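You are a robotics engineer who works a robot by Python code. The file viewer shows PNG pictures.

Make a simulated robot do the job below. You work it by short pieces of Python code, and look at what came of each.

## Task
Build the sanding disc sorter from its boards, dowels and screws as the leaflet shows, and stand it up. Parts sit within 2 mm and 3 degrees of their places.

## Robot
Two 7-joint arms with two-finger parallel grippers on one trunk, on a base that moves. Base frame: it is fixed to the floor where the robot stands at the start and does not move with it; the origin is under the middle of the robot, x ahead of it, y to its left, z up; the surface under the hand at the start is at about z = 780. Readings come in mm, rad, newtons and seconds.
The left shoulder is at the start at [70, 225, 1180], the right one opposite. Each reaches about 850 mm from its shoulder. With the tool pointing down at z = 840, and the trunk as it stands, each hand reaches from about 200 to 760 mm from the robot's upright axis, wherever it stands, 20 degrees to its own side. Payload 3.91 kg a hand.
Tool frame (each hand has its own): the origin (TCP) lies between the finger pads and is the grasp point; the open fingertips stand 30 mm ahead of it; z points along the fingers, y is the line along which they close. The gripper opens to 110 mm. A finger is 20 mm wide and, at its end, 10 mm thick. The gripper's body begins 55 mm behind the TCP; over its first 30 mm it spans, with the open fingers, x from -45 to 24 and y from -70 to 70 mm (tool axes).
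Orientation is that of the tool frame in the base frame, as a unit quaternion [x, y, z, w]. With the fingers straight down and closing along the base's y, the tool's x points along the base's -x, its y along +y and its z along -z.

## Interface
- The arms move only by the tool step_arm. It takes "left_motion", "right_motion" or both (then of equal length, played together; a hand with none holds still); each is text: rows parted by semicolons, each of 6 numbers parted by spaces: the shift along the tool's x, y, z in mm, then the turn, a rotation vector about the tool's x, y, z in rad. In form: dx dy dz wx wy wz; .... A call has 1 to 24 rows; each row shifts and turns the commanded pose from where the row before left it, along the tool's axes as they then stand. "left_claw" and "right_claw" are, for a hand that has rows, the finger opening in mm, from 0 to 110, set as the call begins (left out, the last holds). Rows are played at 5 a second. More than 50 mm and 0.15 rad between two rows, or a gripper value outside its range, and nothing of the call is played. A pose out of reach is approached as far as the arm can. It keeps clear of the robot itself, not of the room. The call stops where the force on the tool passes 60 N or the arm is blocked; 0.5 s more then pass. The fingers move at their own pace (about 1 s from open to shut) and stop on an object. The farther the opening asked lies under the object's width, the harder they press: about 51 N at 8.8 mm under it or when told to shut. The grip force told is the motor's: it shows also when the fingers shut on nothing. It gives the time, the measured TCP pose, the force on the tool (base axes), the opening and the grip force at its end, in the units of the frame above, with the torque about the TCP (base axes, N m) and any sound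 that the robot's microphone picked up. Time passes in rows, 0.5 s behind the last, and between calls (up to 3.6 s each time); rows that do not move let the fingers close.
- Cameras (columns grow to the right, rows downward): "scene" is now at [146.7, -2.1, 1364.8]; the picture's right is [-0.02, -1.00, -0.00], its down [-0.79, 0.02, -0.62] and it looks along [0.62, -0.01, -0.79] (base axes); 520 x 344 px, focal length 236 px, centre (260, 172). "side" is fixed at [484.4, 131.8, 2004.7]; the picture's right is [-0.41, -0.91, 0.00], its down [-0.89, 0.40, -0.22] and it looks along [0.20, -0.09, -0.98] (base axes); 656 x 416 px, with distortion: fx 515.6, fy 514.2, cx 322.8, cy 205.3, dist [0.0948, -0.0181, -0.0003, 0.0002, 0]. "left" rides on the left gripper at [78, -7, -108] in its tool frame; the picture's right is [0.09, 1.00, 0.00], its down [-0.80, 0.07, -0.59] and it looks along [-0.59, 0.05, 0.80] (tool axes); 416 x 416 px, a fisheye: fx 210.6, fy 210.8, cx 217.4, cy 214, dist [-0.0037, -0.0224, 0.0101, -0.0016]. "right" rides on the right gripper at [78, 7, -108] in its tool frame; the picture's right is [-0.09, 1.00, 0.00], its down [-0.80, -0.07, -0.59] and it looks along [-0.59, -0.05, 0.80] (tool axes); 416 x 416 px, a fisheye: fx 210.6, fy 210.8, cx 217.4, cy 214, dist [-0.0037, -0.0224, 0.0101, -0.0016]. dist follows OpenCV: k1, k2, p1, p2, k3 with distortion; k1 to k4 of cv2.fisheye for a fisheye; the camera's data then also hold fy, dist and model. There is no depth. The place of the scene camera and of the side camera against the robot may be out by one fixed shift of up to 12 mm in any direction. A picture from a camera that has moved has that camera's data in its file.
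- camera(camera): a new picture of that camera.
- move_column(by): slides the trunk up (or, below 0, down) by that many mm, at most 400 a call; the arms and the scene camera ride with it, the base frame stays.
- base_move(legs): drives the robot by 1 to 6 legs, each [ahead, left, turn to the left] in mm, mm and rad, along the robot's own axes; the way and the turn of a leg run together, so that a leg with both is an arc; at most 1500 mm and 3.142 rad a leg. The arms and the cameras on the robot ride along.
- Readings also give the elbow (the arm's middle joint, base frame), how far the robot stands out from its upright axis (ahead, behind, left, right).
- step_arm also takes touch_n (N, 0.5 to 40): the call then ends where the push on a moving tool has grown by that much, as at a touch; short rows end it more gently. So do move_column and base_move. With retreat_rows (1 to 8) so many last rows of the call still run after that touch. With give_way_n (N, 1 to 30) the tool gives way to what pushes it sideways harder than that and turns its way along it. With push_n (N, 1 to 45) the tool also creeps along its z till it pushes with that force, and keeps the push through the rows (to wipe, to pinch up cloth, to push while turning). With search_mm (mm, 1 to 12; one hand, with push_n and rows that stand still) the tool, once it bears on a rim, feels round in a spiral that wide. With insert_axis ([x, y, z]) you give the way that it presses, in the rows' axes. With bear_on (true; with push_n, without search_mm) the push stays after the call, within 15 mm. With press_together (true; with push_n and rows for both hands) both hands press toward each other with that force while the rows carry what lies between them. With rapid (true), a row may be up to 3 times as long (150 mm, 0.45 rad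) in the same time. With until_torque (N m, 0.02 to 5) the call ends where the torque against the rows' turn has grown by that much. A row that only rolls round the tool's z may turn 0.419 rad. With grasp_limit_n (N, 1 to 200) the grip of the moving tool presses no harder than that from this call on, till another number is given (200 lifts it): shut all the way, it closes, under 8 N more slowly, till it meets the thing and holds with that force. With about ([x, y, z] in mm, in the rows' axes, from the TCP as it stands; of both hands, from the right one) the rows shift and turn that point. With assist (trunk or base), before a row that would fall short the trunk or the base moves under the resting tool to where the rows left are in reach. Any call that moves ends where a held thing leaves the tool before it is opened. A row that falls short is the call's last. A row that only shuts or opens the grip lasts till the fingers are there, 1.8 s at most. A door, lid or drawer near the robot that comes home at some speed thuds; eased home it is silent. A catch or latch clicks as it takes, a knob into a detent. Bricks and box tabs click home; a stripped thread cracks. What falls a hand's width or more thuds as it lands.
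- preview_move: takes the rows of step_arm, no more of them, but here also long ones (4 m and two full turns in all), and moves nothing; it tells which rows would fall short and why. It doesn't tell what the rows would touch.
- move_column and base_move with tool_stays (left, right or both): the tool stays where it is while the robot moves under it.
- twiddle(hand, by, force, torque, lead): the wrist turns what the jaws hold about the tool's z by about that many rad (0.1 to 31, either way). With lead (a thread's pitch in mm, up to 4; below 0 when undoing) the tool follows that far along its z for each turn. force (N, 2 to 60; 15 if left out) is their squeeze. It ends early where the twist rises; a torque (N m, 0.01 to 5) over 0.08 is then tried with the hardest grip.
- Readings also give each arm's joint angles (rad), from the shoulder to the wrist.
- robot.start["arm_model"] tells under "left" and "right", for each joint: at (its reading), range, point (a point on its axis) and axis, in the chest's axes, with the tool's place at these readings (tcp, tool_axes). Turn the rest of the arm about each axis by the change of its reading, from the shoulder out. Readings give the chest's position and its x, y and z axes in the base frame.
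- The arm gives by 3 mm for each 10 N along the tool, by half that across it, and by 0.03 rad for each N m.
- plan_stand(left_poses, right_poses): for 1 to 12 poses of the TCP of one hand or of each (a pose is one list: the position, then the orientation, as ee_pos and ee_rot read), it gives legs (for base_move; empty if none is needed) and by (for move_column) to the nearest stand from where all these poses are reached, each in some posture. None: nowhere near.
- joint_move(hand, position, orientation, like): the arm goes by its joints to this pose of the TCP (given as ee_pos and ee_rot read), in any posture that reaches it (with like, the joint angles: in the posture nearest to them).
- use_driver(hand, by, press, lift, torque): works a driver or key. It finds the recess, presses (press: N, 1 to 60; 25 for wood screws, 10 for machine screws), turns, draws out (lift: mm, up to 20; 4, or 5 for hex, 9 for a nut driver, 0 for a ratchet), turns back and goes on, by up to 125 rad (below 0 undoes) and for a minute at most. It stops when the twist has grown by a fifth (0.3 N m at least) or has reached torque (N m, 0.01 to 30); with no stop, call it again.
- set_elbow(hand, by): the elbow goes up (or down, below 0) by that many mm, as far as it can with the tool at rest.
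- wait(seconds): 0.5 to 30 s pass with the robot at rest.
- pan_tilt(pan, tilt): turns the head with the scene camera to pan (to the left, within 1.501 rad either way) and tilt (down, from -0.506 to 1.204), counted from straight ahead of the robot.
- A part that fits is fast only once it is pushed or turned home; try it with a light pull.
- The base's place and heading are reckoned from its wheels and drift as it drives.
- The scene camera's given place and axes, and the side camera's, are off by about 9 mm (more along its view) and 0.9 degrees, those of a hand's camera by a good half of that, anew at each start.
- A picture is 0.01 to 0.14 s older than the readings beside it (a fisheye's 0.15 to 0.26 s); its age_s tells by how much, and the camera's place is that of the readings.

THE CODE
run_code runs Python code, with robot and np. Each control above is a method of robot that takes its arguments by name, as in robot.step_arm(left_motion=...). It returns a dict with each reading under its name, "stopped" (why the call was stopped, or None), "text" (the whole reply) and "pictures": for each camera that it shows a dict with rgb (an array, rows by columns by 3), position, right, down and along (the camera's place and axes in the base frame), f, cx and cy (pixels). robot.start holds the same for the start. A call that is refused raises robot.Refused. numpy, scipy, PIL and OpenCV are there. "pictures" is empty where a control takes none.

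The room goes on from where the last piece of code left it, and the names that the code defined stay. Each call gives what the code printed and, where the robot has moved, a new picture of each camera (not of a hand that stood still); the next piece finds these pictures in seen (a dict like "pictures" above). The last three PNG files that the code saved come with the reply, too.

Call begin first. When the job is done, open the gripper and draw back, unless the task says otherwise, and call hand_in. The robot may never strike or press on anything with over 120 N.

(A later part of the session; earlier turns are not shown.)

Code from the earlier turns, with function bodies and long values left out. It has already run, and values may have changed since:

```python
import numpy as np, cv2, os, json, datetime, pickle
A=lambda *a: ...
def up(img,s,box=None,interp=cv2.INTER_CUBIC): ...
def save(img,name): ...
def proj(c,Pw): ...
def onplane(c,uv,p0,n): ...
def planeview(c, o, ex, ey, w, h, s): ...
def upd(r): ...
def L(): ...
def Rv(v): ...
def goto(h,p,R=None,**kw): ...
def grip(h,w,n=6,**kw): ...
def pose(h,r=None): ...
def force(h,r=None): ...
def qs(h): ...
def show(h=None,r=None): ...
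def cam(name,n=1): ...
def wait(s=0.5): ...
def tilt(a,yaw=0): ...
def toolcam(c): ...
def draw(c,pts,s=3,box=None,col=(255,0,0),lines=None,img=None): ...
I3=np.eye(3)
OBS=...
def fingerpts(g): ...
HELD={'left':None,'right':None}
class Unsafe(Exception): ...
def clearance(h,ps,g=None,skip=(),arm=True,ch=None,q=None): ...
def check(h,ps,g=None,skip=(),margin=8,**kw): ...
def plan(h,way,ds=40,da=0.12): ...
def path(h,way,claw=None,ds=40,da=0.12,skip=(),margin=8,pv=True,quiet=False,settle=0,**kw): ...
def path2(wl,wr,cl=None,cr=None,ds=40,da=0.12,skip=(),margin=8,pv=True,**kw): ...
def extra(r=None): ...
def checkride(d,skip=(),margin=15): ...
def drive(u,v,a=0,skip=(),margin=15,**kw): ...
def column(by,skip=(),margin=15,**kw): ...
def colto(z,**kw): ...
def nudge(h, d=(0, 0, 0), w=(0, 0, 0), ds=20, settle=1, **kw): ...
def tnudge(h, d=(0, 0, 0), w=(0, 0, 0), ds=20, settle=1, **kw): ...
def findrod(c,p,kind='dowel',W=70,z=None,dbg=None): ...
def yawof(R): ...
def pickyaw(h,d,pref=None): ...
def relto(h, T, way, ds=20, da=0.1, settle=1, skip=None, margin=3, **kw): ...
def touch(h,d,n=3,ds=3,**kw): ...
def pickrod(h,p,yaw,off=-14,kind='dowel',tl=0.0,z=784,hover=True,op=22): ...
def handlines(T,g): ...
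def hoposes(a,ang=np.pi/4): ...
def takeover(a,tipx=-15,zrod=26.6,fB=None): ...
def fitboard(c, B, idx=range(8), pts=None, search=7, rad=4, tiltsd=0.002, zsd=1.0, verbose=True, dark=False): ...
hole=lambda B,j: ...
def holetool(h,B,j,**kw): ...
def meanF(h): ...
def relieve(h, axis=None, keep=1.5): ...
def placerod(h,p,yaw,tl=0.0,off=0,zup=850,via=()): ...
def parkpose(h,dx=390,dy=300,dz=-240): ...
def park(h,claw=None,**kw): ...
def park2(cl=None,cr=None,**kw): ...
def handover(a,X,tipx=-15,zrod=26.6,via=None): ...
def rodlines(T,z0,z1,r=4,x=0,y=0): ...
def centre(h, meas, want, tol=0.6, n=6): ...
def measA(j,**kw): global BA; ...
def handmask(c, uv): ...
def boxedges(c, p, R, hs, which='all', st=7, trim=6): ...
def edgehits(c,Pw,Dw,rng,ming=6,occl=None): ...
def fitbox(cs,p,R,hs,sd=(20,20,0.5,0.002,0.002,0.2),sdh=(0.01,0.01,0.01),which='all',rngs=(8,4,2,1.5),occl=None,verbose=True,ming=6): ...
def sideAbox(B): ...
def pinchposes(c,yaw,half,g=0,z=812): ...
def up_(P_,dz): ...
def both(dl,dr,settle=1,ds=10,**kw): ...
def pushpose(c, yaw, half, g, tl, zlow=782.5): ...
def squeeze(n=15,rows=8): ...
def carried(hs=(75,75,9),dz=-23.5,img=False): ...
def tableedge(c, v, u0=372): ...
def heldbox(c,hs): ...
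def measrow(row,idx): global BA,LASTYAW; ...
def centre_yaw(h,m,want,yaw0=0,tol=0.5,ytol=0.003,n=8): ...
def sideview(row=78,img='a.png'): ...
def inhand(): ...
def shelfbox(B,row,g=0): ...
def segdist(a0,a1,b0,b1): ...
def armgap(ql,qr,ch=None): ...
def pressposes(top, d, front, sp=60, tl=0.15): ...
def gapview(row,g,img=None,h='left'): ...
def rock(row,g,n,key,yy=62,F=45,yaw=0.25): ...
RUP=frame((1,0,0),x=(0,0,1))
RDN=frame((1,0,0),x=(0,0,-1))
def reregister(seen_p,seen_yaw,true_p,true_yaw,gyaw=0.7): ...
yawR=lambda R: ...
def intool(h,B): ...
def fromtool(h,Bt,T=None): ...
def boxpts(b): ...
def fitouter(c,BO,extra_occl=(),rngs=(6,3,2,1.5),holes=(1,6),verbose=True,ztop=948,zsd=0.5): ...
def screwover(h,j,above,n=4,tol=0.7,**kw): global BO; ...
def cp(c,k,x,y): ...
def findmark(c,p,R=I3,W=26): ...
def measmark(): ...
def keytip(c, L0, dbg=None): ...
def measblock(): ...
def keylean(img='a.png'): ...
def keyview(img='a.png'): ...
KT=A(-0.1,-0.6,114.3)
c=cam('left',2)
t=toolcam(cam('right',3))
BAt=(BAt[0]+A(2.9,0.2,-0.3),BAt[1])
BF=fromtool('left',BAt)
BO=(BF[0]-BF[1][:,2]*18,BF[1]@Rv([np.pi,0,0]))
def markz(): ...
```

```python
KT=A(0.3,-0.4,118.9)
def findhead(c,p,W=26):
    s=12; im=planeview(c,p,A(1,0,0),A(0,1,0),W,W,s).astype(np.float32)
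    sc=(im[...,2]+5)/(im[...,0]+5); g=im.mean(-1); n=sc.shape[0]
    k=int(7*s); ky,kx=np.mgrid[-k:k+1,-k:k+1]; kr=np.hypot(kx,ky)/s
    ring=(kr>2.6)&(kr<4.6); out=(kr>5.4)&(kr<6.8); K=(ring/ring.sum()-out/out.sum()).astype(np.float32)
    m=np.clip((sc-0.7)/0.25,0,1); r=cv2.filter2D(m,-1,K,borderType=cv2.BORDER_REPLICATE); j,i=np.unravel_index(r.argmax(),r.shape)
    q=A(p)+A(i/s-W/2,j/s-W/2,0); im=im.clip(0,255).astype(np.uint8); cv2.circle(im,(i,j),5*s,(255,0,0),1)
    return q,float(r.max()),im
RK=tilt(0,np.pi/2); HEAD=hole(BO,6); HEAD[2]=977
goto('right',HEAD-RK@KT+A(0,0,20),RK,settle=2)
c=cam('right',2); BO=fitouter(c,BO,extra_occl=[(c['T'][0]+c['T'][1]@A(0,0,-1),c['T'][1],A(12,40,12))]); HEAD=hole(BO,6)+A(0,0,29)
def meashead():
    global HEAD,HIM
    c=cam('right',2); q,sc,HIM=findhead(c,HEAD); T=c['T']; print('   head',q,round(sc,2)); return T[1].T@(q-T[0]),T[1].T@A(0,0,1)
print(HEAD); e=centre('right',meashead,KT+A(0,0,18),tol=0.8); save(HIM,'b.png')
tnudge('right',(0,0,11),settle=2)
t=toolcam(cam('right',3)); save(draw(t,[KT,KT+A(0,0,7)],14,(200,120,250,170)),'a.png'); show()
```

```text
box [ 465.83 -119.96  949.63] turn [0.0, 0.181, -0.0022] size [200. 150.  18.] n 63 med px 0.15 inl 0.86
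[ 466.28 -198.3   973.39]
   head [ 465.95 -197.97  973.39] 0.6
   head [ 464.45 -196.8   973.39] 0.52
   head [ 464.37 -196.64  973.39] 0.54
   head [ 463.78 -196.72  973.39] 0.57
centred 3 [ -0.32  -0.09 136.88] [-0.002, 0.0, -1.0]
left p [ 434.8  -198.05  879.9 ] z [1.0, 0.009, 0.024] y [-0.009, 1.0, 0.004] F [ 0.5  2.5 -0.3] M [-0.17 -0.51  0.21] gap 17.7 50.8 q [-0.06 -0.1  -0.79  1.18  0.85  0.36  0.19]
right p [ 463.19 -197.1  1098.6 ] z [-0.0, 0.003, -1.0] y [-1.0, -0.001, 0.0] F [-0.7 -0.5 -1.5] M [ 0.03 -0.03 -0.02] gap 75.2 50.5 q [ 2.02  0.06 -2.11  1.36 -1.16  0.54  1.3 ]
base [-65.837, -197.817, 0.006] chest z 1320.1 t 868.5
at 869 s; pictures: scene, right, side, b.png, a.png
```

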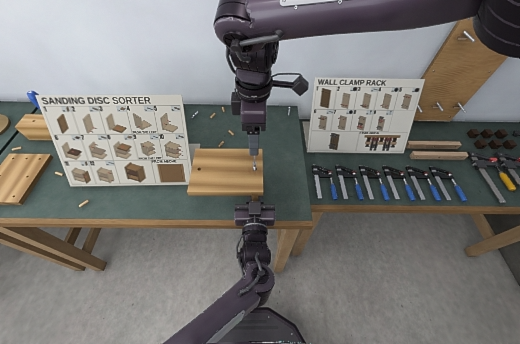

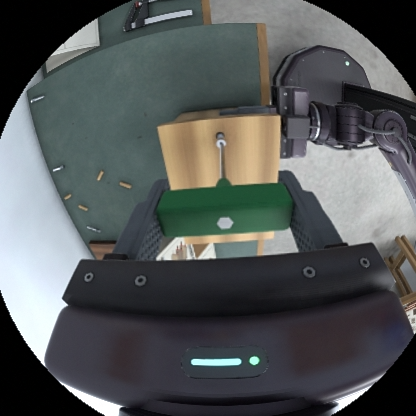

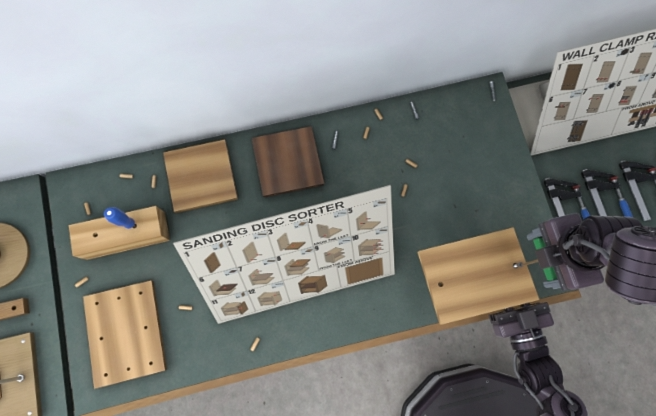

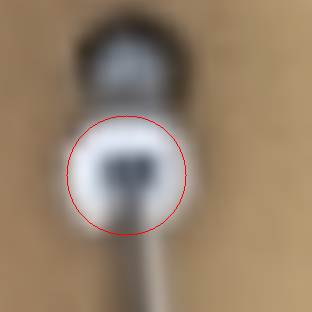

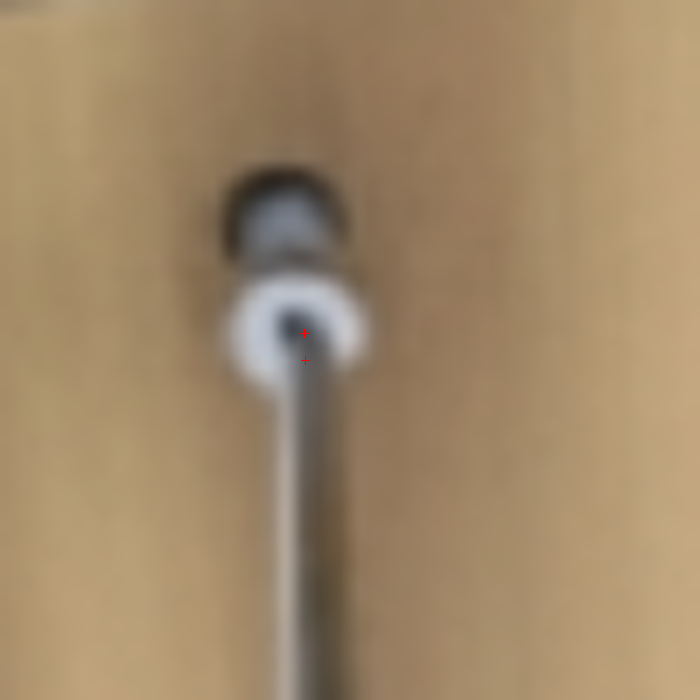

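```python
tnudge('right',(0,0,-10),settle=2)
def ltilt():
    t=toolcam(cam('left',2)); Sh=fitbox([t],*shelfbox(BAt,78),sd=(0.5,4,6,0.05,0.02,0.02),rngs=(8,4,2,1.5)); p,R=pose('left'); print('  shelf up axis',(R@Sh[1][:,2]).round(4).tolist(),'foot z',(p+R@(Sh[0]+Sh[1]@A(0,0,75)))[2].round(1)); return Sh
wait(); show('left'); ltilt()
grip('left',0,n=8,grasp_limit_n=6); wait(1); show('left'); ltilt()
grip('left',0,n=8,grasp_limit_n=200); wait(1); show('left'); Sh=ltilt()
```

```text
left p [ 434.92 -198.13  879.9 ] z [1.0, 0.007, 0.021] y [-0.008, 1.0, 0.005] F [ 0.8  1.7 -0.8] M [-0.15 -0.46  0.18] gap 17.7 51.2 q [-0.06 -0.1  -0.79  1.18  0.85  0.36  0.19]
box [27.59  0.28 28.23] turn [-0.0188, -0.0045, -0.0008] size [ 18. 150. 150.] n 53 med px 0.18 inl 0.98
  shelf up axis [0.0019, 0.0094, -1.0] foot z 777.9
left p [ 434.88 -198.44  879.6 ] z [1.0, 0.008, 0.011] y [-0.008, 1.0, 0.004] F [0.5 1.2 1.5] M [-0.1  -0.07  0.11] gap 18.1 6.9 q [-0.07 -0.1  -0.79  1.18  0.84  0.35  0.19]
box [25.35  0.3  29.6 ] turn [-0.0227, 0.0037, 0.0018] size [ 18. 150. 150.] n 52 med px 0.06 inl 1.0
  shelf up axis [-0.0117, 0.0002, -0.9999] foot z 779.6
left p [ 434.62 -198.19  879.7 ] z [1.0, 0.012, 0.015] y [-0.012, 1.0, 0.006] F [0.3 1.1 2.2] M [-0.29  0.4  -0.05] gap 17.7 51.0 q [-0.07 -0.1  -0.79  1.18  0.84  0.35  0.19]
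box [27.28  0.25 28.42] turn [-0.0097, -0.0036, -0.0007] size [ 18. 150. 150.] n 53 med px 0.15 inl 0.98
  shelf up axis [0.0053, 0.0094, -0.9999] foot z 777.9
at 875 s; pictures: scene, right, left, side
```

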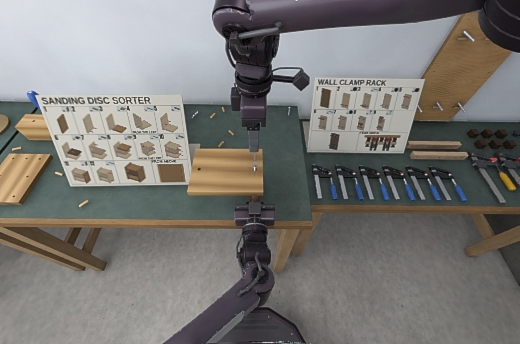

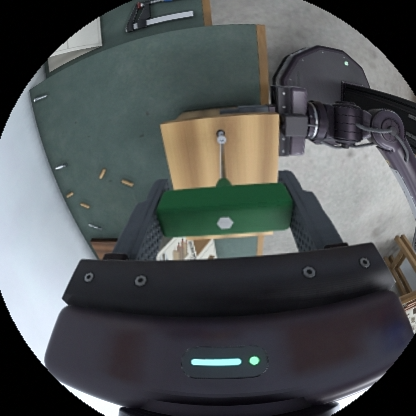

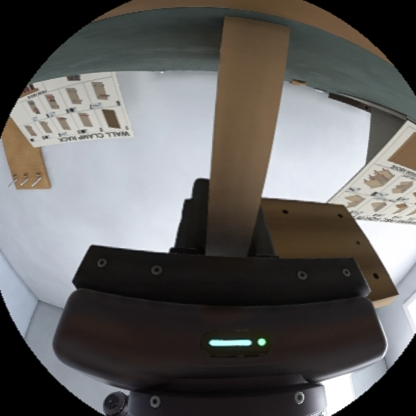

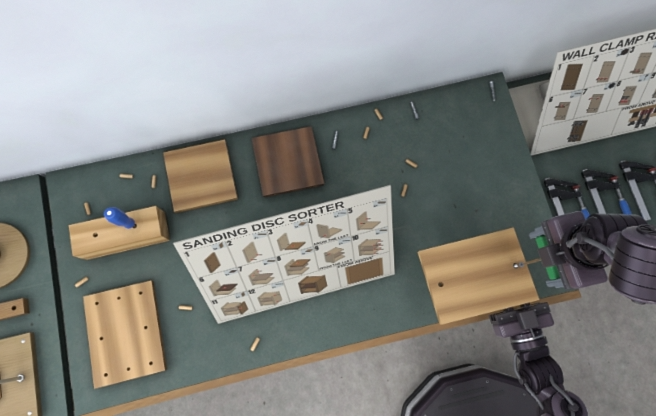

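```python
HEAD=A(464,-197.5,977)
e=centre('right',meashead,KT+A(0,0,13),tol=0.7); save(HIM,'b.png')
tnudge('right',(0,0,e[2]-KT[2]-6),settle=2); show('right')
r=upd(robot.use_driver(hand='right',by=12,press=22,lift=5)); extra(); show()
print(markz())
t=toolcam(cam('right',3)); save(draw(t,[KT],6,(130,100,320,270)),'a.png')
```

```text
head [ 465.08 -198.5   977.  ] 0.58
   head [ 464.83 -199.92  977.  ] 0.58
   head [ 464.25 -199.25  977.  ] 0.53
centred 2 [  0.37  -0.46 131.41] [-0.003, 0.0, -1.0]
right p [ 464.07 -199.88 1100.2 ] z [-0.0, 0.003, -1.0] y [-1.0, -0.001, 0.0] F [-0.2  0.8 -1.1] M [-0.04 -0.01 -0.04] gap 75.2 50.8 q [ 2.02  0.06 -2.1   1.36 -1.17  0.54  1.29]
   >> turned: 4.014 | stopped: the bit has found no recess
left p [ 434.76 -197.85  879.9 ] z [1.0, 0.009, 0.026] y [-0.009, 1.0, 0.007] F [-0.1  2.9  0. ] M [-0.09 -0.52  0.27] gap 17.7 50.8 q [-0.06 -0.1  -0.78  1.16  0.85  0.37  0.19]
right p [ 464.84 -198.19 1093.  ] z [-0.023, 0.009, -1.0] y [-0.581, -0.814, 0.006] F [ 0.2  0.4 -0.4] M [0.02 0.06 0.  ] gap 75.2 50.6 q [ 1.89  0.09 -1.94  1.28 -1.33  0.41  0.23]
base [-65.837, -197.817, 0.006] chest z 1320.8 t 941.6
STOPPED the bit has found no recess
[ -0.3    0.13 -11.14]
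at 942 s; pictures: scene, right, left, side, b.png, a.png
```

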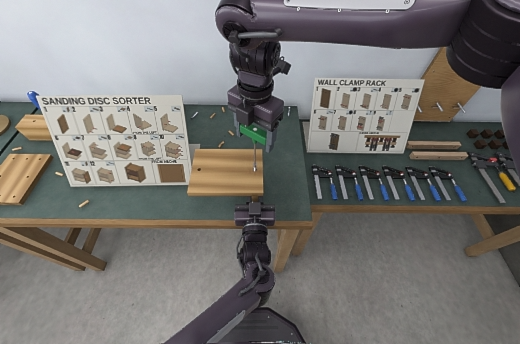

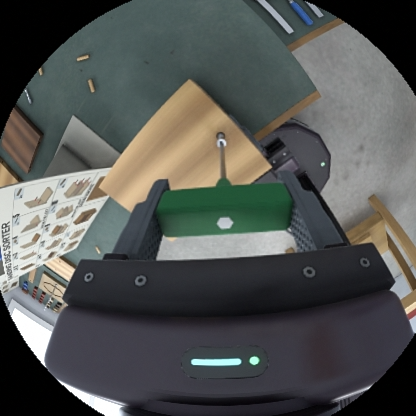

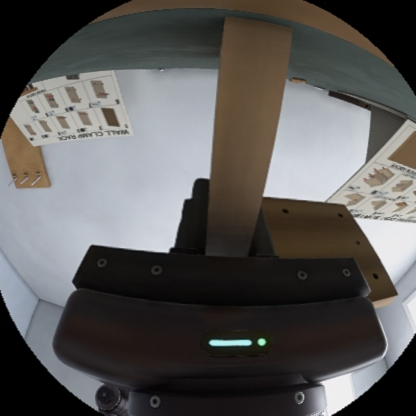

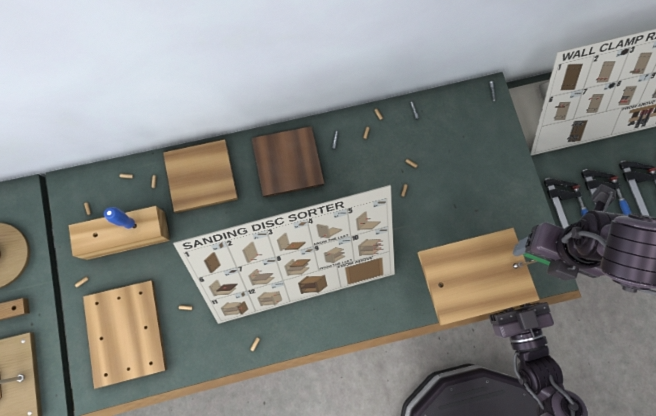

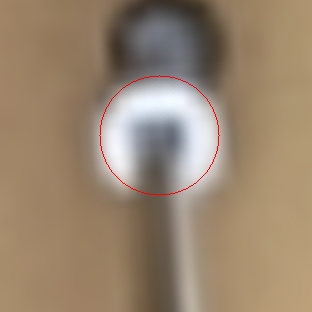

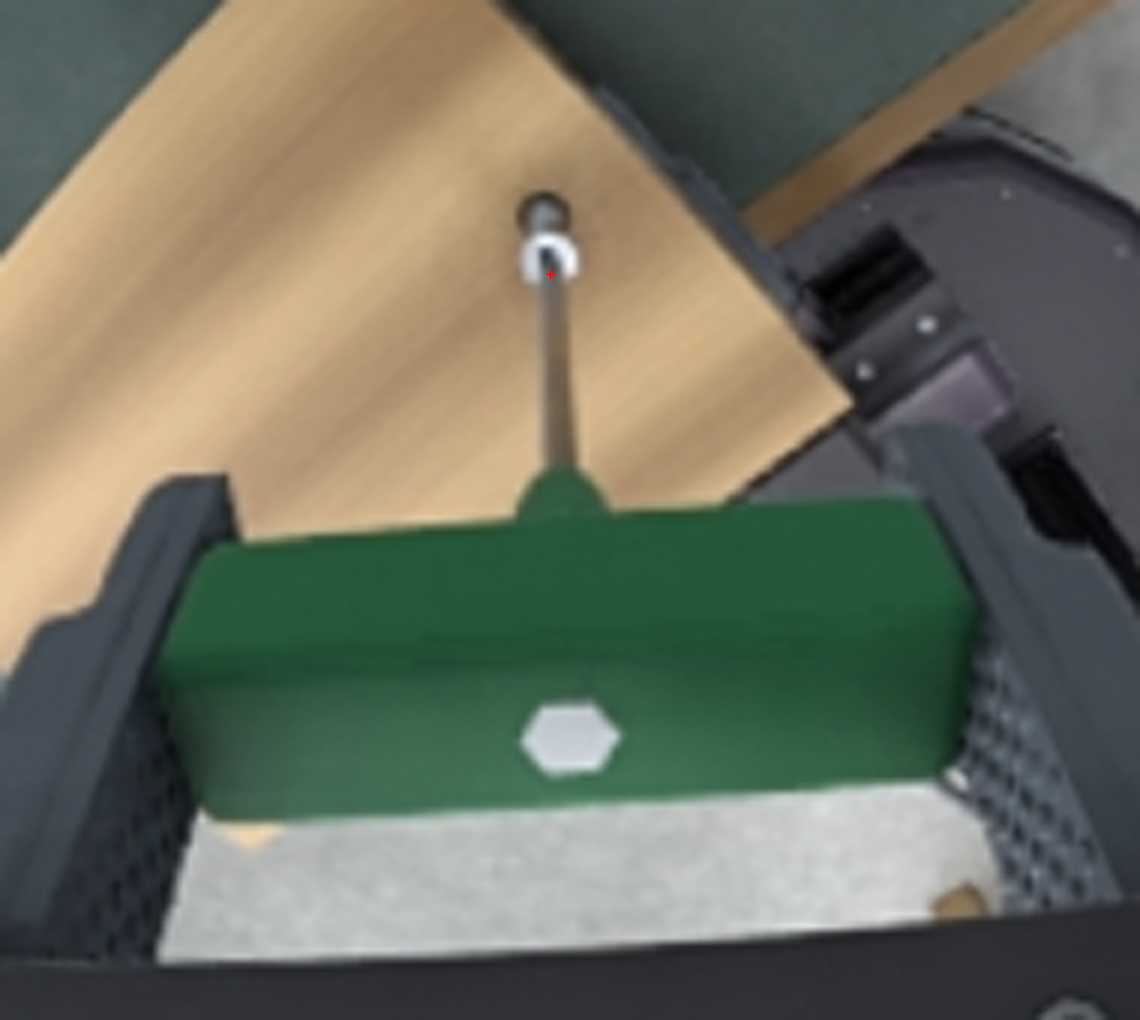

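```python
print(L()['text'])
def headheight(c=None,h0=27,img='a.png'):
    # hole mouth and head, from the slanted view of the hand camera
    c=c or cam('right',3); q,sc,im=findhead(c,A(HEAD[0],HEAD[1],948+h0)); uv=proj(c,q)
    return q,uv,im
tnudge('right',(0,0,-12),settle=2)
ca=cam('right',3)
goto('right',A(464,-290,1090),Rv([0.5,0,0])@tilt(0,np.pi/2),settle=2); cb=cam('right',3)
ims=[draw(c,[A(464.3,-199,z) for z in(948,968,973,978)],10,(uv[0]-25,uv[1]-30,uv[0]+25,uv[1]+30)) for c,uv in((c,proj(c,A(464,-199,962)).round()) for c in(ca,cb))]
save(np.hstack(ims),'a.png')
```

```text
t: 941.6
left_ee_pos: [376.0, -284.9, 879.9]
left_ee_rot: [0.07, 0.694, -0.067, 0.713]
left_contact_force: [0.5, 2.9, 0.0]
left_mean force: [0.69, 2.8, 0.13]
left_moment: [-0.19, -0.49, 0.27]
left_finger_gap: 17.7
left_finger_force: 50.8
left_joint angles: [-0.061, -0.105, -0.782, 1.162, 0.852, 0.372, 0.194]
left_elbow: [-15.0, -19.2, 1025.2]
right_ee_pos: [405.4, -291.3, 1093.0]
right_ee_rot: [0.916, -0.4, -0.012, -0.002]
right_contact_force: [0.3, 0.3, -0.4]
right_mean force: [-0.15, -0.3, 3.29]
right_moment: [0.03, 0.05, 0.0]
right_finger_gap: 75.2
right_finger_force: 50.6
right_joint angles: [1.887, 0.094, -1.939, 1.281, -1.335, 0.415, 0.232]
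right_elbow: [187.6, -481.3, 1409.0]
trunk travel left (down, up): [-816.0, 124.0]
robot x, y, heading: [-114.3, -183.9, -0.197]
stands out: [620.0, 265.0, 286.0, 309.0]
chest position: [-110.0, -182.7, 1320.8]
chest axes: [[0.9804, -0.1968, -0.0035], [0.1968, 0.9804, -0.0002], [0.0035, -0.0005, 1.0]]
head pan, tilt: [-0.002, 0.949]
turned: 4.014
stopped: the bit has found no recess
at 945 s; pictures: scene, right, side, a.png
```

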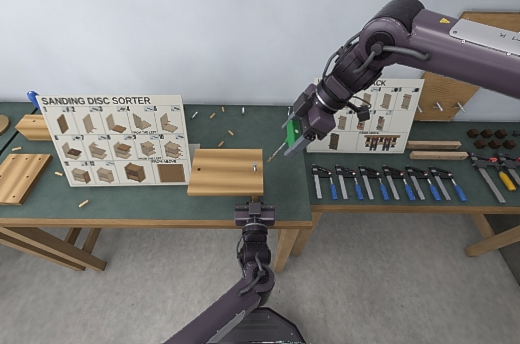

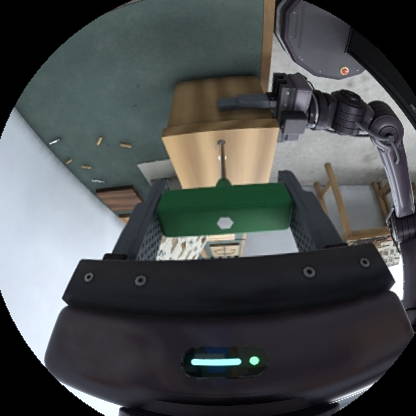

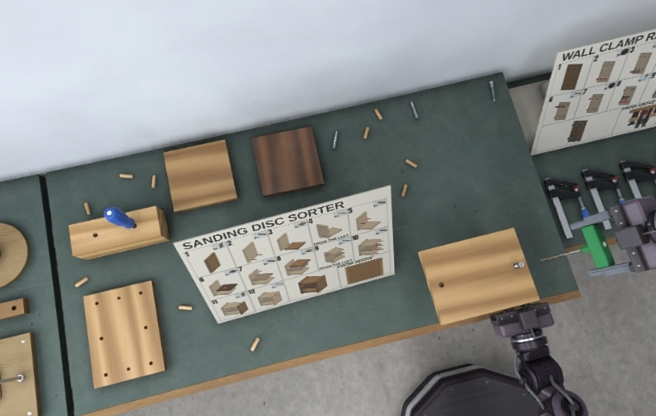

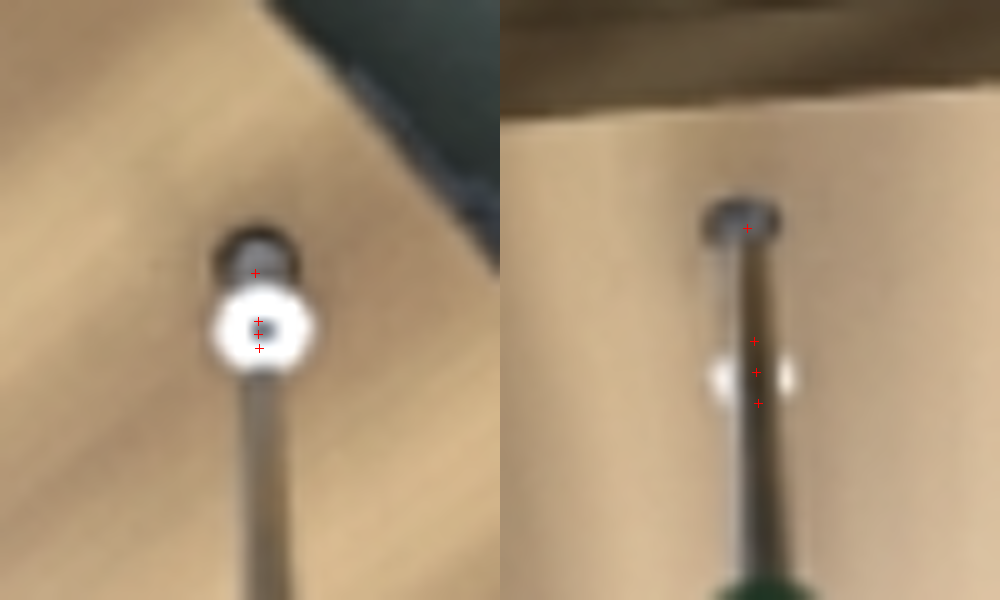

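```python
goto('right',A(470,-120,1100),tilt(0,np.pi/2),settle=2)
keyview('a.png')
t=toolcam(cam('right',4)); save(draw(t,[KT,A(0,0,110),A(0,0,128)],16,(205,125,245,195)),'b.png')
s=cam('scene',4); p,R=pose('right'); uv=proj(s,p+R@A(0,0,60)); save(up(s['rgb'],10,(uv[0]-40,uv[1]-50,uv[0]+40,uv[1]+40)),'c.png')
```

```text
mark (array([  3.6 ,   0.44, -15.7 ]), np.float32(4.958205))
at 947 s; pictures: scene, right, left, side, a.png, b.png, c.png
```

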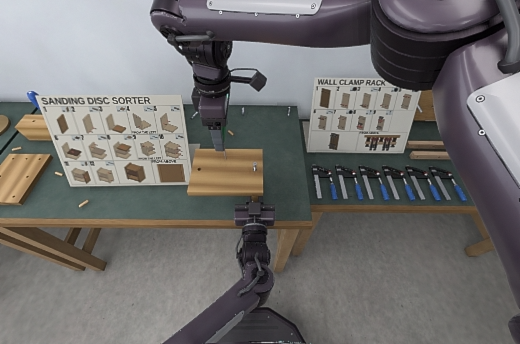

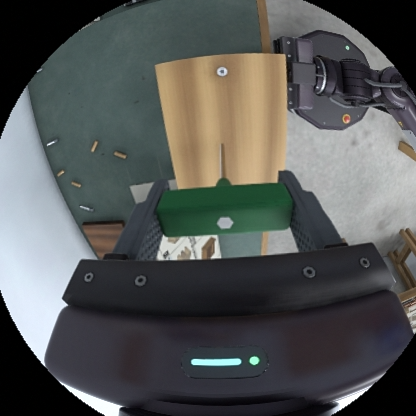

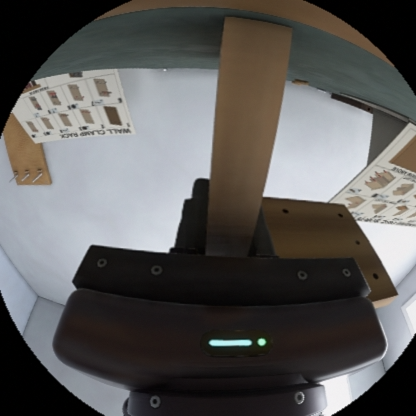

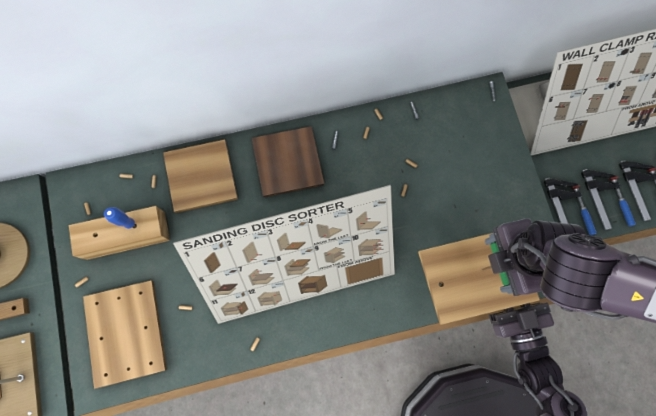

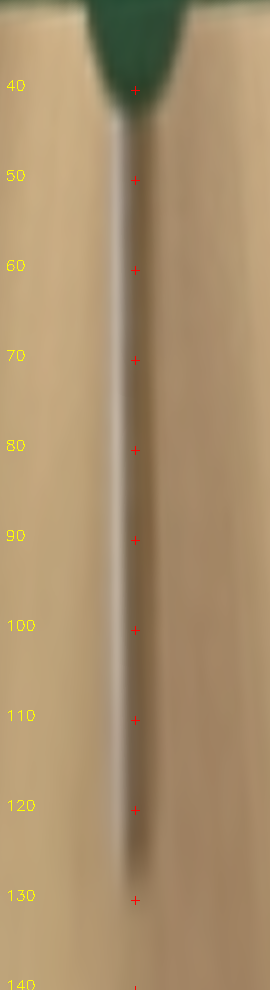

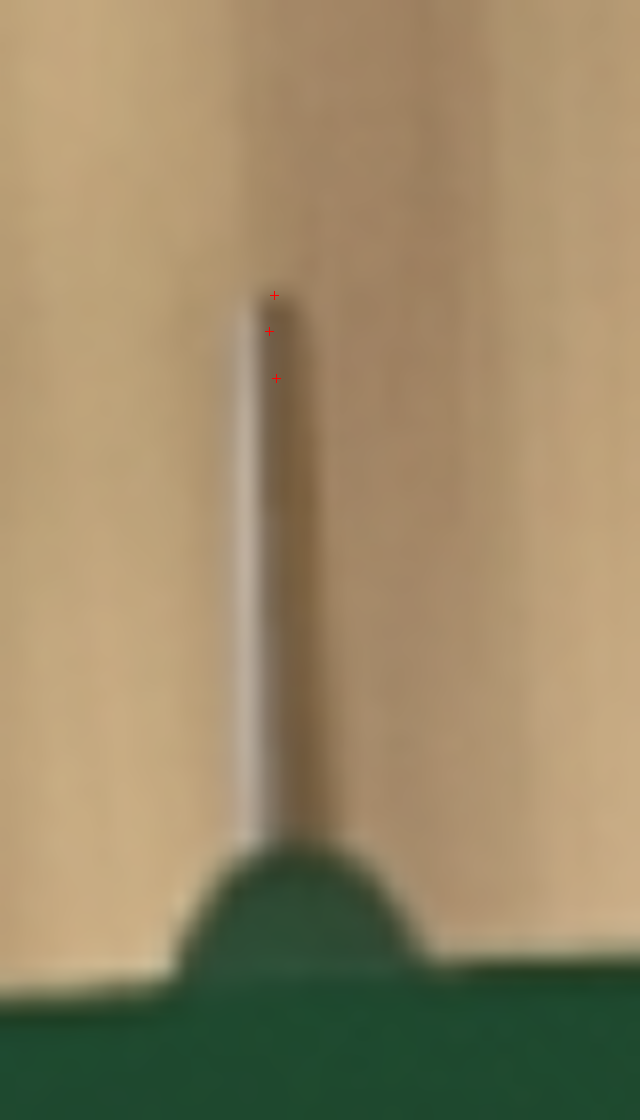

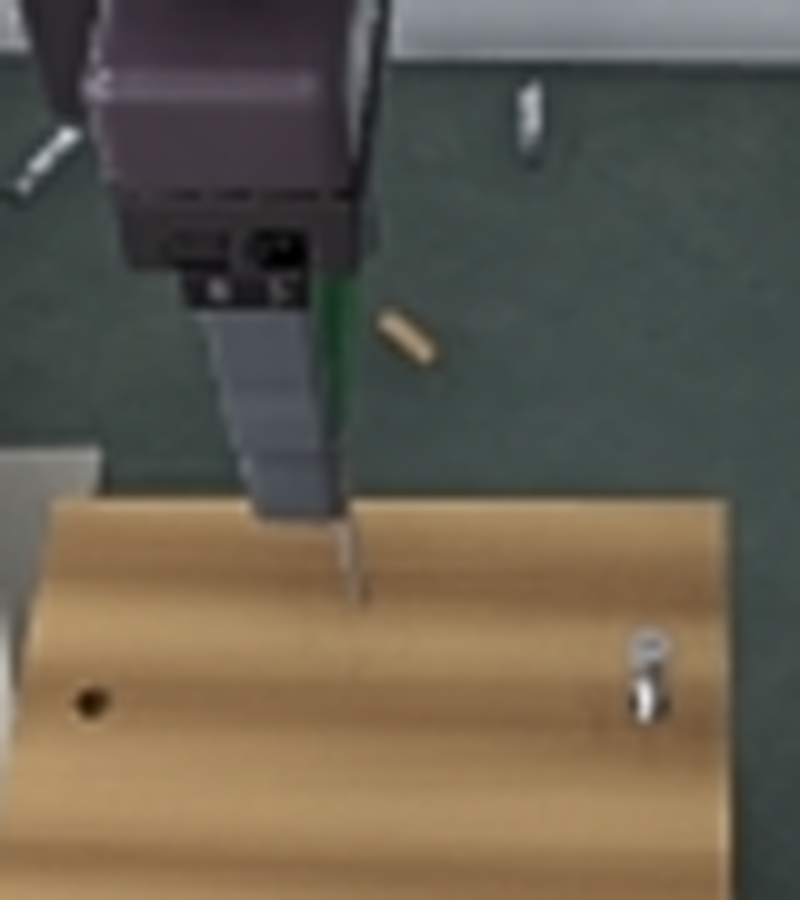

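```python
KT=A(0.6,-0.3,119.0)
def overhead(hz,yaw=np.pi/2,above=6,tol=0.6):
    global HEAD
    HEAD=A(HEAD[0],HEAD[1],hz); R=tilt(0,yaw)
    goto('right',HEAD-R@KT+A(0,0,17),R,settle=2,skip=('held-sideA','held-sideB'))
    e=centre('right',meashead,KT+A(0,0,14),tol=tol)
    tnudge('right',(0,0,e[2]-KT[2]-above),settle=2); HEAD=fromtool('right',(KT+A(0,0,above),I3))[0]
def drv(by=60,press=22,lift=5,**kw):
    t0=L()['t']; r=upd(robot.use_driver(hand='right',by=by,press=press,lift=lift,**kw)); extra(); show('right')
    p,R=pose('right'); print('time',round(L()['t']-t0),'tip',p+R@KT,'mark',markz(),'left',pose('left')[0],force('left').round(1)); return r
overhead(974.7)
r=drv()
t=toolcam(cam('right',3)); save(draw(t,[KT],12,(195,115,255,175)),'a.png')
```

```text
head [ 465.   -199.08  974.7 ] 0.66
   head [ 464.58 -200.42  974.7 ] 0.62
centred 1 [  0.96   0.   132.82] [0.003, 0.003, -1.0]
   >> turned: 10.664
right p [ 465.27 -199.74 1093.5 ] z [0.004, 0.008, -1.0] y [-0.453, 0.892, 0.005] F [-0.2  0.1 -1. ] M [0. 0. 0.] gap 75.2 51.2 q [ 1.75  0.14 -1.74  1.26 -1.48  0.21  2.22]
time 59 tip [ 465.3  -199.37  974.5 ] mark [ -0.3    0.19 -10.42] left [ 436.11 -198.49  879.3 ] [-1.8  1.8 -0.8]
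at 1009 s; pictures: scene, right, left, side, a.png
```

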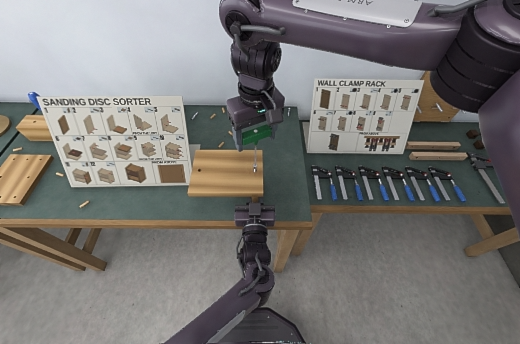

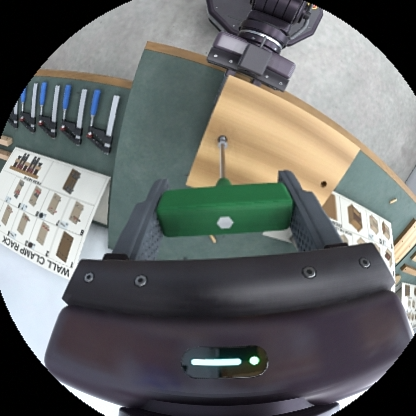

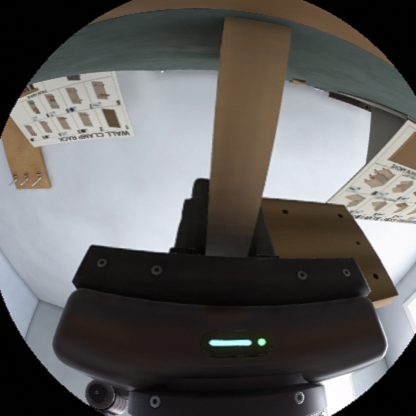

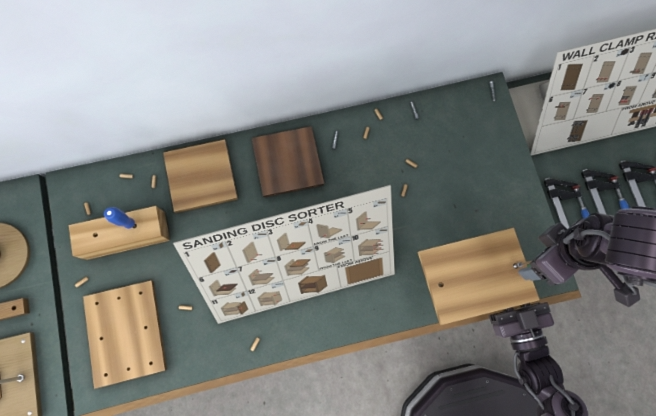

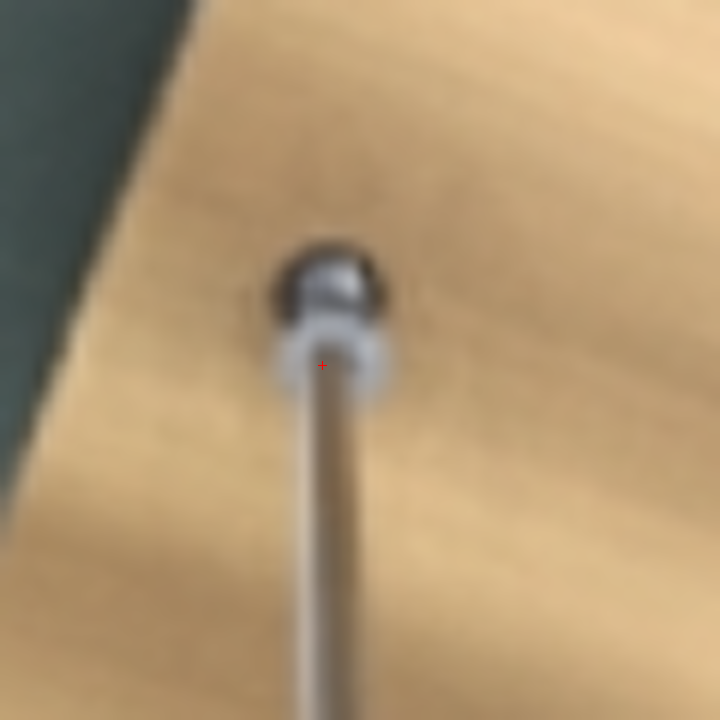

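```python
import re
def turned(r=None):
    m=re.search(r'turned: (-?[\d.]+)',(r or L())['text']); return float(m.group(1)) if m else 0
def updKT():
    global KT
    KT=A(KT[0],KT[1],markz()[2]+130.1)
hz=974.7-10.664*3/(2*np.pi); updKT()
for i in range(2):
    tnudge('right',(0,0,-8)); overhead(hz); r=drv(); hz-=turned(r)*3/(2*np.pi); updKT(); print('head est',hz)
    if r['stopped'] and 'recess' not in r['stopped']: break
tnudge('right',(0,0,-14),settle=2)
c=cam('right',3); uv=proj(c,A(HEAD[0],HEAD[1],955)).round()
save(draw(c,[A(HEAD[0],HEAD[1],z) for z in(948,hz)],14,(uv[0]-25,uv[1]-25,uv[0]+25,uv[1]+25)),'a.png')
```

```text
head [ 464.51 -198.94  969.61] 0.6
   head [ 464.35 -198.77  969.61] 0.6
   head [ 464.93 -198.69  969.61] 0.6
centred 2 [  0.47  -0.45 134.1 ] [-0.001, -0.003, -1.0]
   >> turned: 13.963
right p [ 463.66 -199.87 1085.1 ] z [0.008, 0.007, -1.0] y [-0.381, 0.924, 0.003] F [ 0.2 -0.5  0.2] M [-0.01 -0.01 -0.03] gap 75.2 50.5 q [ 1.73  0.14 -1.72  1.26 -1.48  0.18  2.3 ]
time 56 tip [ 464.22 -199.56  965.42] mark [ -0.3    0.27 -10.39] left [ 436.18 -198.79  879.2 ] [-0.3  0.9 -1.3]
head est 962.9414736494277
   head [ 464.95 -199.17  962.94] 0.7
   head [ 464.2  -201.    962.94] 0.71
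   head [ 465.37 -199.75  962.94] 0.73
   head [ 465.2  -199.83  962.94] 0.72
   head [ 464.87 -199.17  962.94] 0.72
   head [ 465.29 -200.75  962.94] 0.7
centred 5 [  1.15  -0.51 134.08] [0.001, -0.003, -1.0]
   >> turned: 14.067
right p [ 465.49 -201.33 1082.2 ] z [0.005, 0.003, -1.0] y [-0.298, 0.954, 0.002] F [-0.4 -0.1 -0.6] M [ 0.02  0.04 -0.03] gap 75.2 51.0 q [ 1.73  0.13 -1.73  1.25 -1.48  0.18  2.39]
time 57 tip [ 465.64 -201.38  962.48] mark [-0.3   0.28 -6.73] left [ 435.63 -199.1   879.2 ] [-0.1 -0.2 -1.3]
head est 956.2249758960066
at 1138 s; pictures: scene, right, left, side, a.png
```

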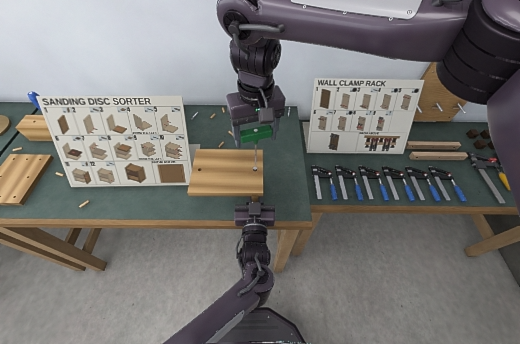

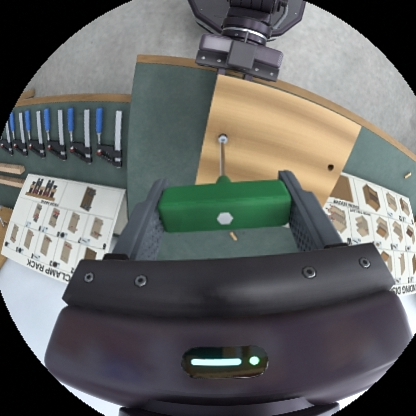

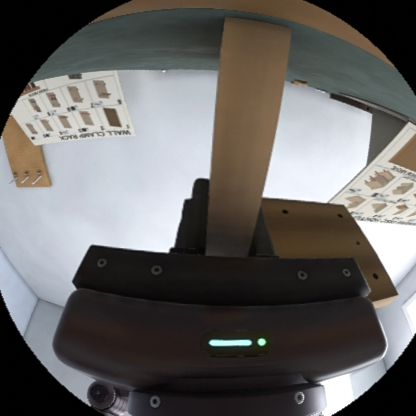

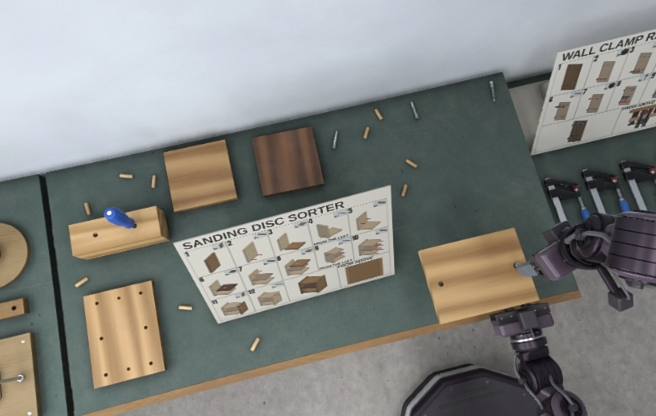

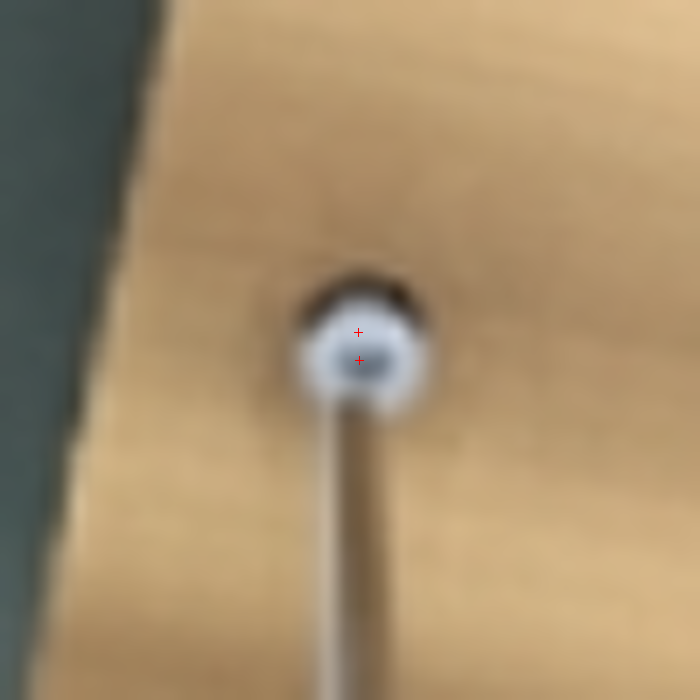

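```python
for i in range(3):
    overhead(hz); r=drv(); hz-=turned(r)*3/(2*np.pi); updKT(); print('head est',hz)
    if r['stopped'] and 'recess' not in r['stopped']: print(r['text']); break
    tnudge('right',(0,0,-8))
tnudge('right',(0,0,-14),settle=2); show()
c=cam('right',3); uv=proj(c,A(HEAD[0],HEAD[1],950)).round()
save(draw(c,[A(HEAD[0],HEAD[1],z) for z in(948,)],14,(uv[0]-25,uv[1]-25,uv[0]+25,uv[1]+25)),'a.png')
```

```text
head [ 465.82 -199.14  956.22] 0.76
   head [ 465.15 -200.14  956.22] 0.75
centred 1 [  0.74   0.14 137.  ] [-0.002, 0.003, -1.0]
   >> turned: 14.032
right p [ 464.14 -202.22 1082.2 ] z [0.008, 0.008, -1.0] y [-0.291, 0.957, 0.006] F [ 0.1 -1.  -1.2] M [-0.01 -0.01 -0.02] gap 75.2 50.9 q [ 1.7   0.15 -1.71  1.26 -1.48  0.15  2.4 ]
time 55 tip [ 464.67 -201.66  958.81] mark [-0.3   0.32 -1.6 ] left [ 435.1  -199.52  879.5 ] [-0.3 -1.1 -0.2]
head est 949.5251894116102
   head [ 464.82 -201.55  949.53] 0.77
   head [ 464.32 -200.63  949.53] 0.69
centred 1 [  0.74   0.1  142.05] [0.0, 0.0, -1.0]
   >> turned: 5.725 | stopped: the twist has grown
right p [ 464.5  -200.51 1071.3 ] z [-0.0, 0.002, -1.0] y [-0.192, -0.981, -0.002] F [-0.4 -0.7 -0.6] M [-0.01  0.02  0.  ] gap 75.2 51.2 q [ 1.81  0.11 -1.89  1.28 -1.36  0.31 -0.2 ]
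STOPPED the twist has grown
time 34 tip [ 465.15 -200.07  942.8 ] mark [-0.3   0.19 -2.14] left [ 435.46 -199.75  879.2 ] [-0.1 -0.7 -3.3]
head est 946.7917032640069
t: 1236.7
left_ee_pos: [376.3, -286.9, 879.2]
left_ee_rot: [0.071, 0.698, -0.071, 0.709]
left_contact_force: [-0.2, -0.7, -3.3]
left_moment: [-0.42, -0.26, -0.02]
left_finger_gap: 17.7
left_finger_force: 51.1
left_joint angles: [-0.066, -0.094, -0.784, 1.187, 0.84, 0.353, 0.187]
left_elbow: [-15.6, -17.1, 1023.5]
right_ee_pos: [404.6, -293.5, 1071.3]
right_ee_rot: [0.98, -0.197, 0.0, -0.001]
right_contact_force: [-0.5, -0.6, -0.6]
right_moment: [-0.01, 0.02, 0.0]
right_finger_gap: 75.2
right_finger_force: 51.2
right_joint angles: [1.815, 0.108, -1.887, 1.285, -1.36, 0.311, -0.201]
right_elbow: [193.0, -487.5, 1383.7]
trunk travel left (down, up): [-814.0, 126.0]
robot x, y, heading: [-114.4, -184.0, -0.197]
stands out: [633.0, 265.0, 285.0, 314.0]
chest position: [-109.9, -184.6, 1317.9]
chest axes: [[0.9803, -0.1973, -0.0038], [0.1973, 0.9803, 0.0009], [0.0036, -0.0017, 1.0]]
head pan, tilt: [-0.002, 0.949]
turned: 5.725
stopped: the twist has grown
left p [ 435.31 -199.07  879.3 ] z [1.0, -0.001, 0.016] y [0.001, 1.0, -0.001] F [-0.2 -1.1 -1.8] M [-0.31 -0.29 -0.09] gap 17.7 51.2 q [-0.07 -0.09 -0.79  1.19  0.84  0.35  0.19]
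right p [ 464.84 -200.64 1085.  ] z [0.002, 0.0, -1.0] y [-0.192, -0.981, -0.0] F [ 0.2  0.9 -0.6] M [-0.03  0.    0.  ] gap 75.2 50.9 q [ 1.88  0.1  -1.93  1.31 -1.33  0.37 -0.18]
base [-65.837, -197.817, 0.006] chest z 1318.1 t 1237.8
at 1238 s; pictures: scene, right, left, side, a.png
```

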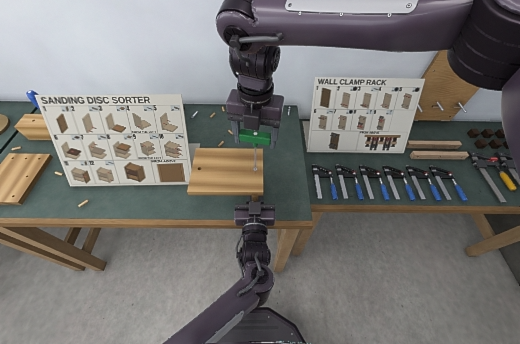

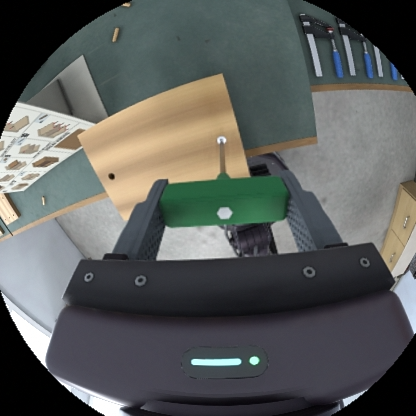

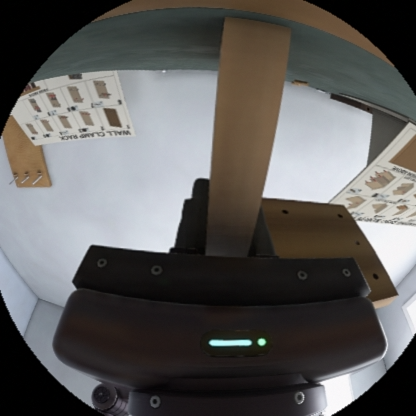

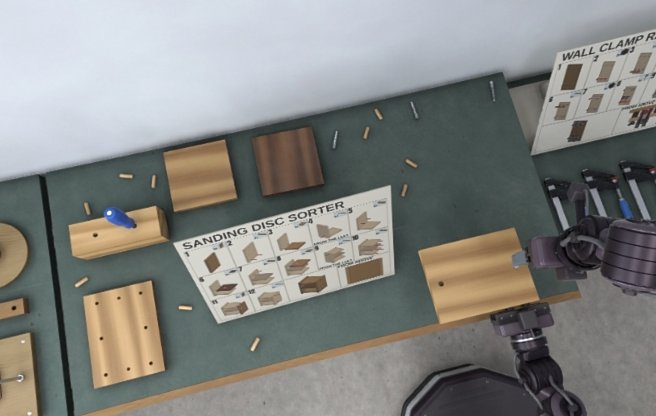

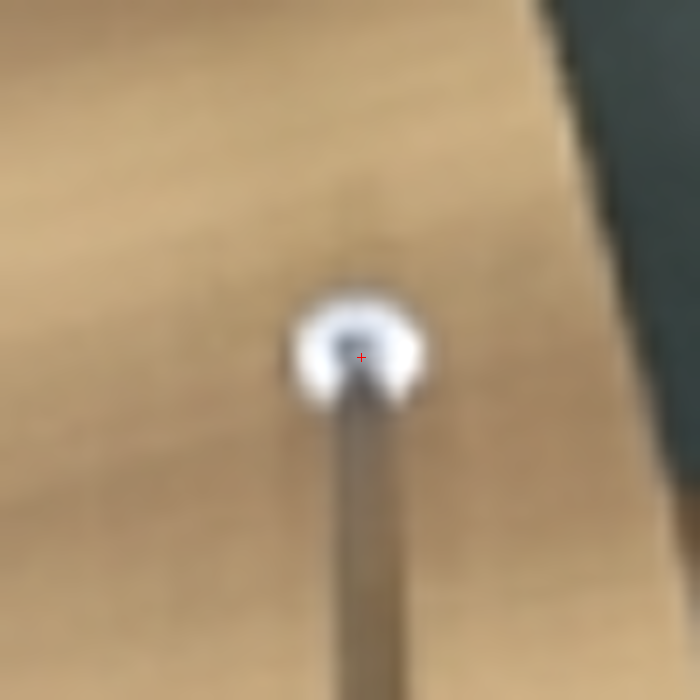

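```python
path('right',[(A(465,-260,1130),tilt(0,2.2)),(A(400,-480,1130),Rv([0.15,0,0])@tilt(0.05,1.4))]); print(markz())
Sh=ltilt(); BAt=(BAt[0]+(Sh[0]-shelfbox(BAt,78)[0]),BAt[1])
OBS.pop('sideA'); OBS.pop('sh1')
HELD['left']=np.vstack([boxpts(sideAbox(BAt)),boxpts(shelfbox(BAt,78))])
nudge('left',(0,0,15),ds=4)
goto('left',A(445,-190,935),RDN,ds=15,skip=('held-table',))
drive(-150,-230,0,tool_stays='left')
way=[(A(445,-190,935),Rv([-a,0,0])@RUP) for a in np.linspace(np.pi,0,5)[1:]]
path('left',way,da=0.08); wait(); show('left')
Sh=ltilt(); BAt=(BAt[0]+(Sh[0]-shelfbox(BAt,78)[0]),BAt[1]); print(BAt[0])
```

```text
[-0.3   0.27 -2.15]
box [24.18  0.19 27.87] turn [-0.012, -0.005, -0.0007] size [ 18. 150. 150.] n 51 med px 0.13 inl 1.0
  shelf up axis [0.0036, 0.0051, -1.0] foot z 780.7
left p [ 444.09 -191.13  934.6 ] z [1.0, -0.002, -0.002] y [-0.002, -1.0, 0.005] F [-0.5 -0.  -7.5] M [0.31 0.18 0.04] gap 17.7 50.7 q [ 0.51  0.23 -1.46  1.17  1.16 -0.36 -2.46]
box [24.95  1.32 29.07] turn [-0.0201, -0.0018, -0.0079] size [ 18. 150. 150.] n 51 med px 0.07 inl 1.0
  shelf up axis [-0.0177, 0.0029, 0.9998] foot z 1034.5
[-50.05  79.32  29.07]
at 1257 s; pictures: scene, right, left, side
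```

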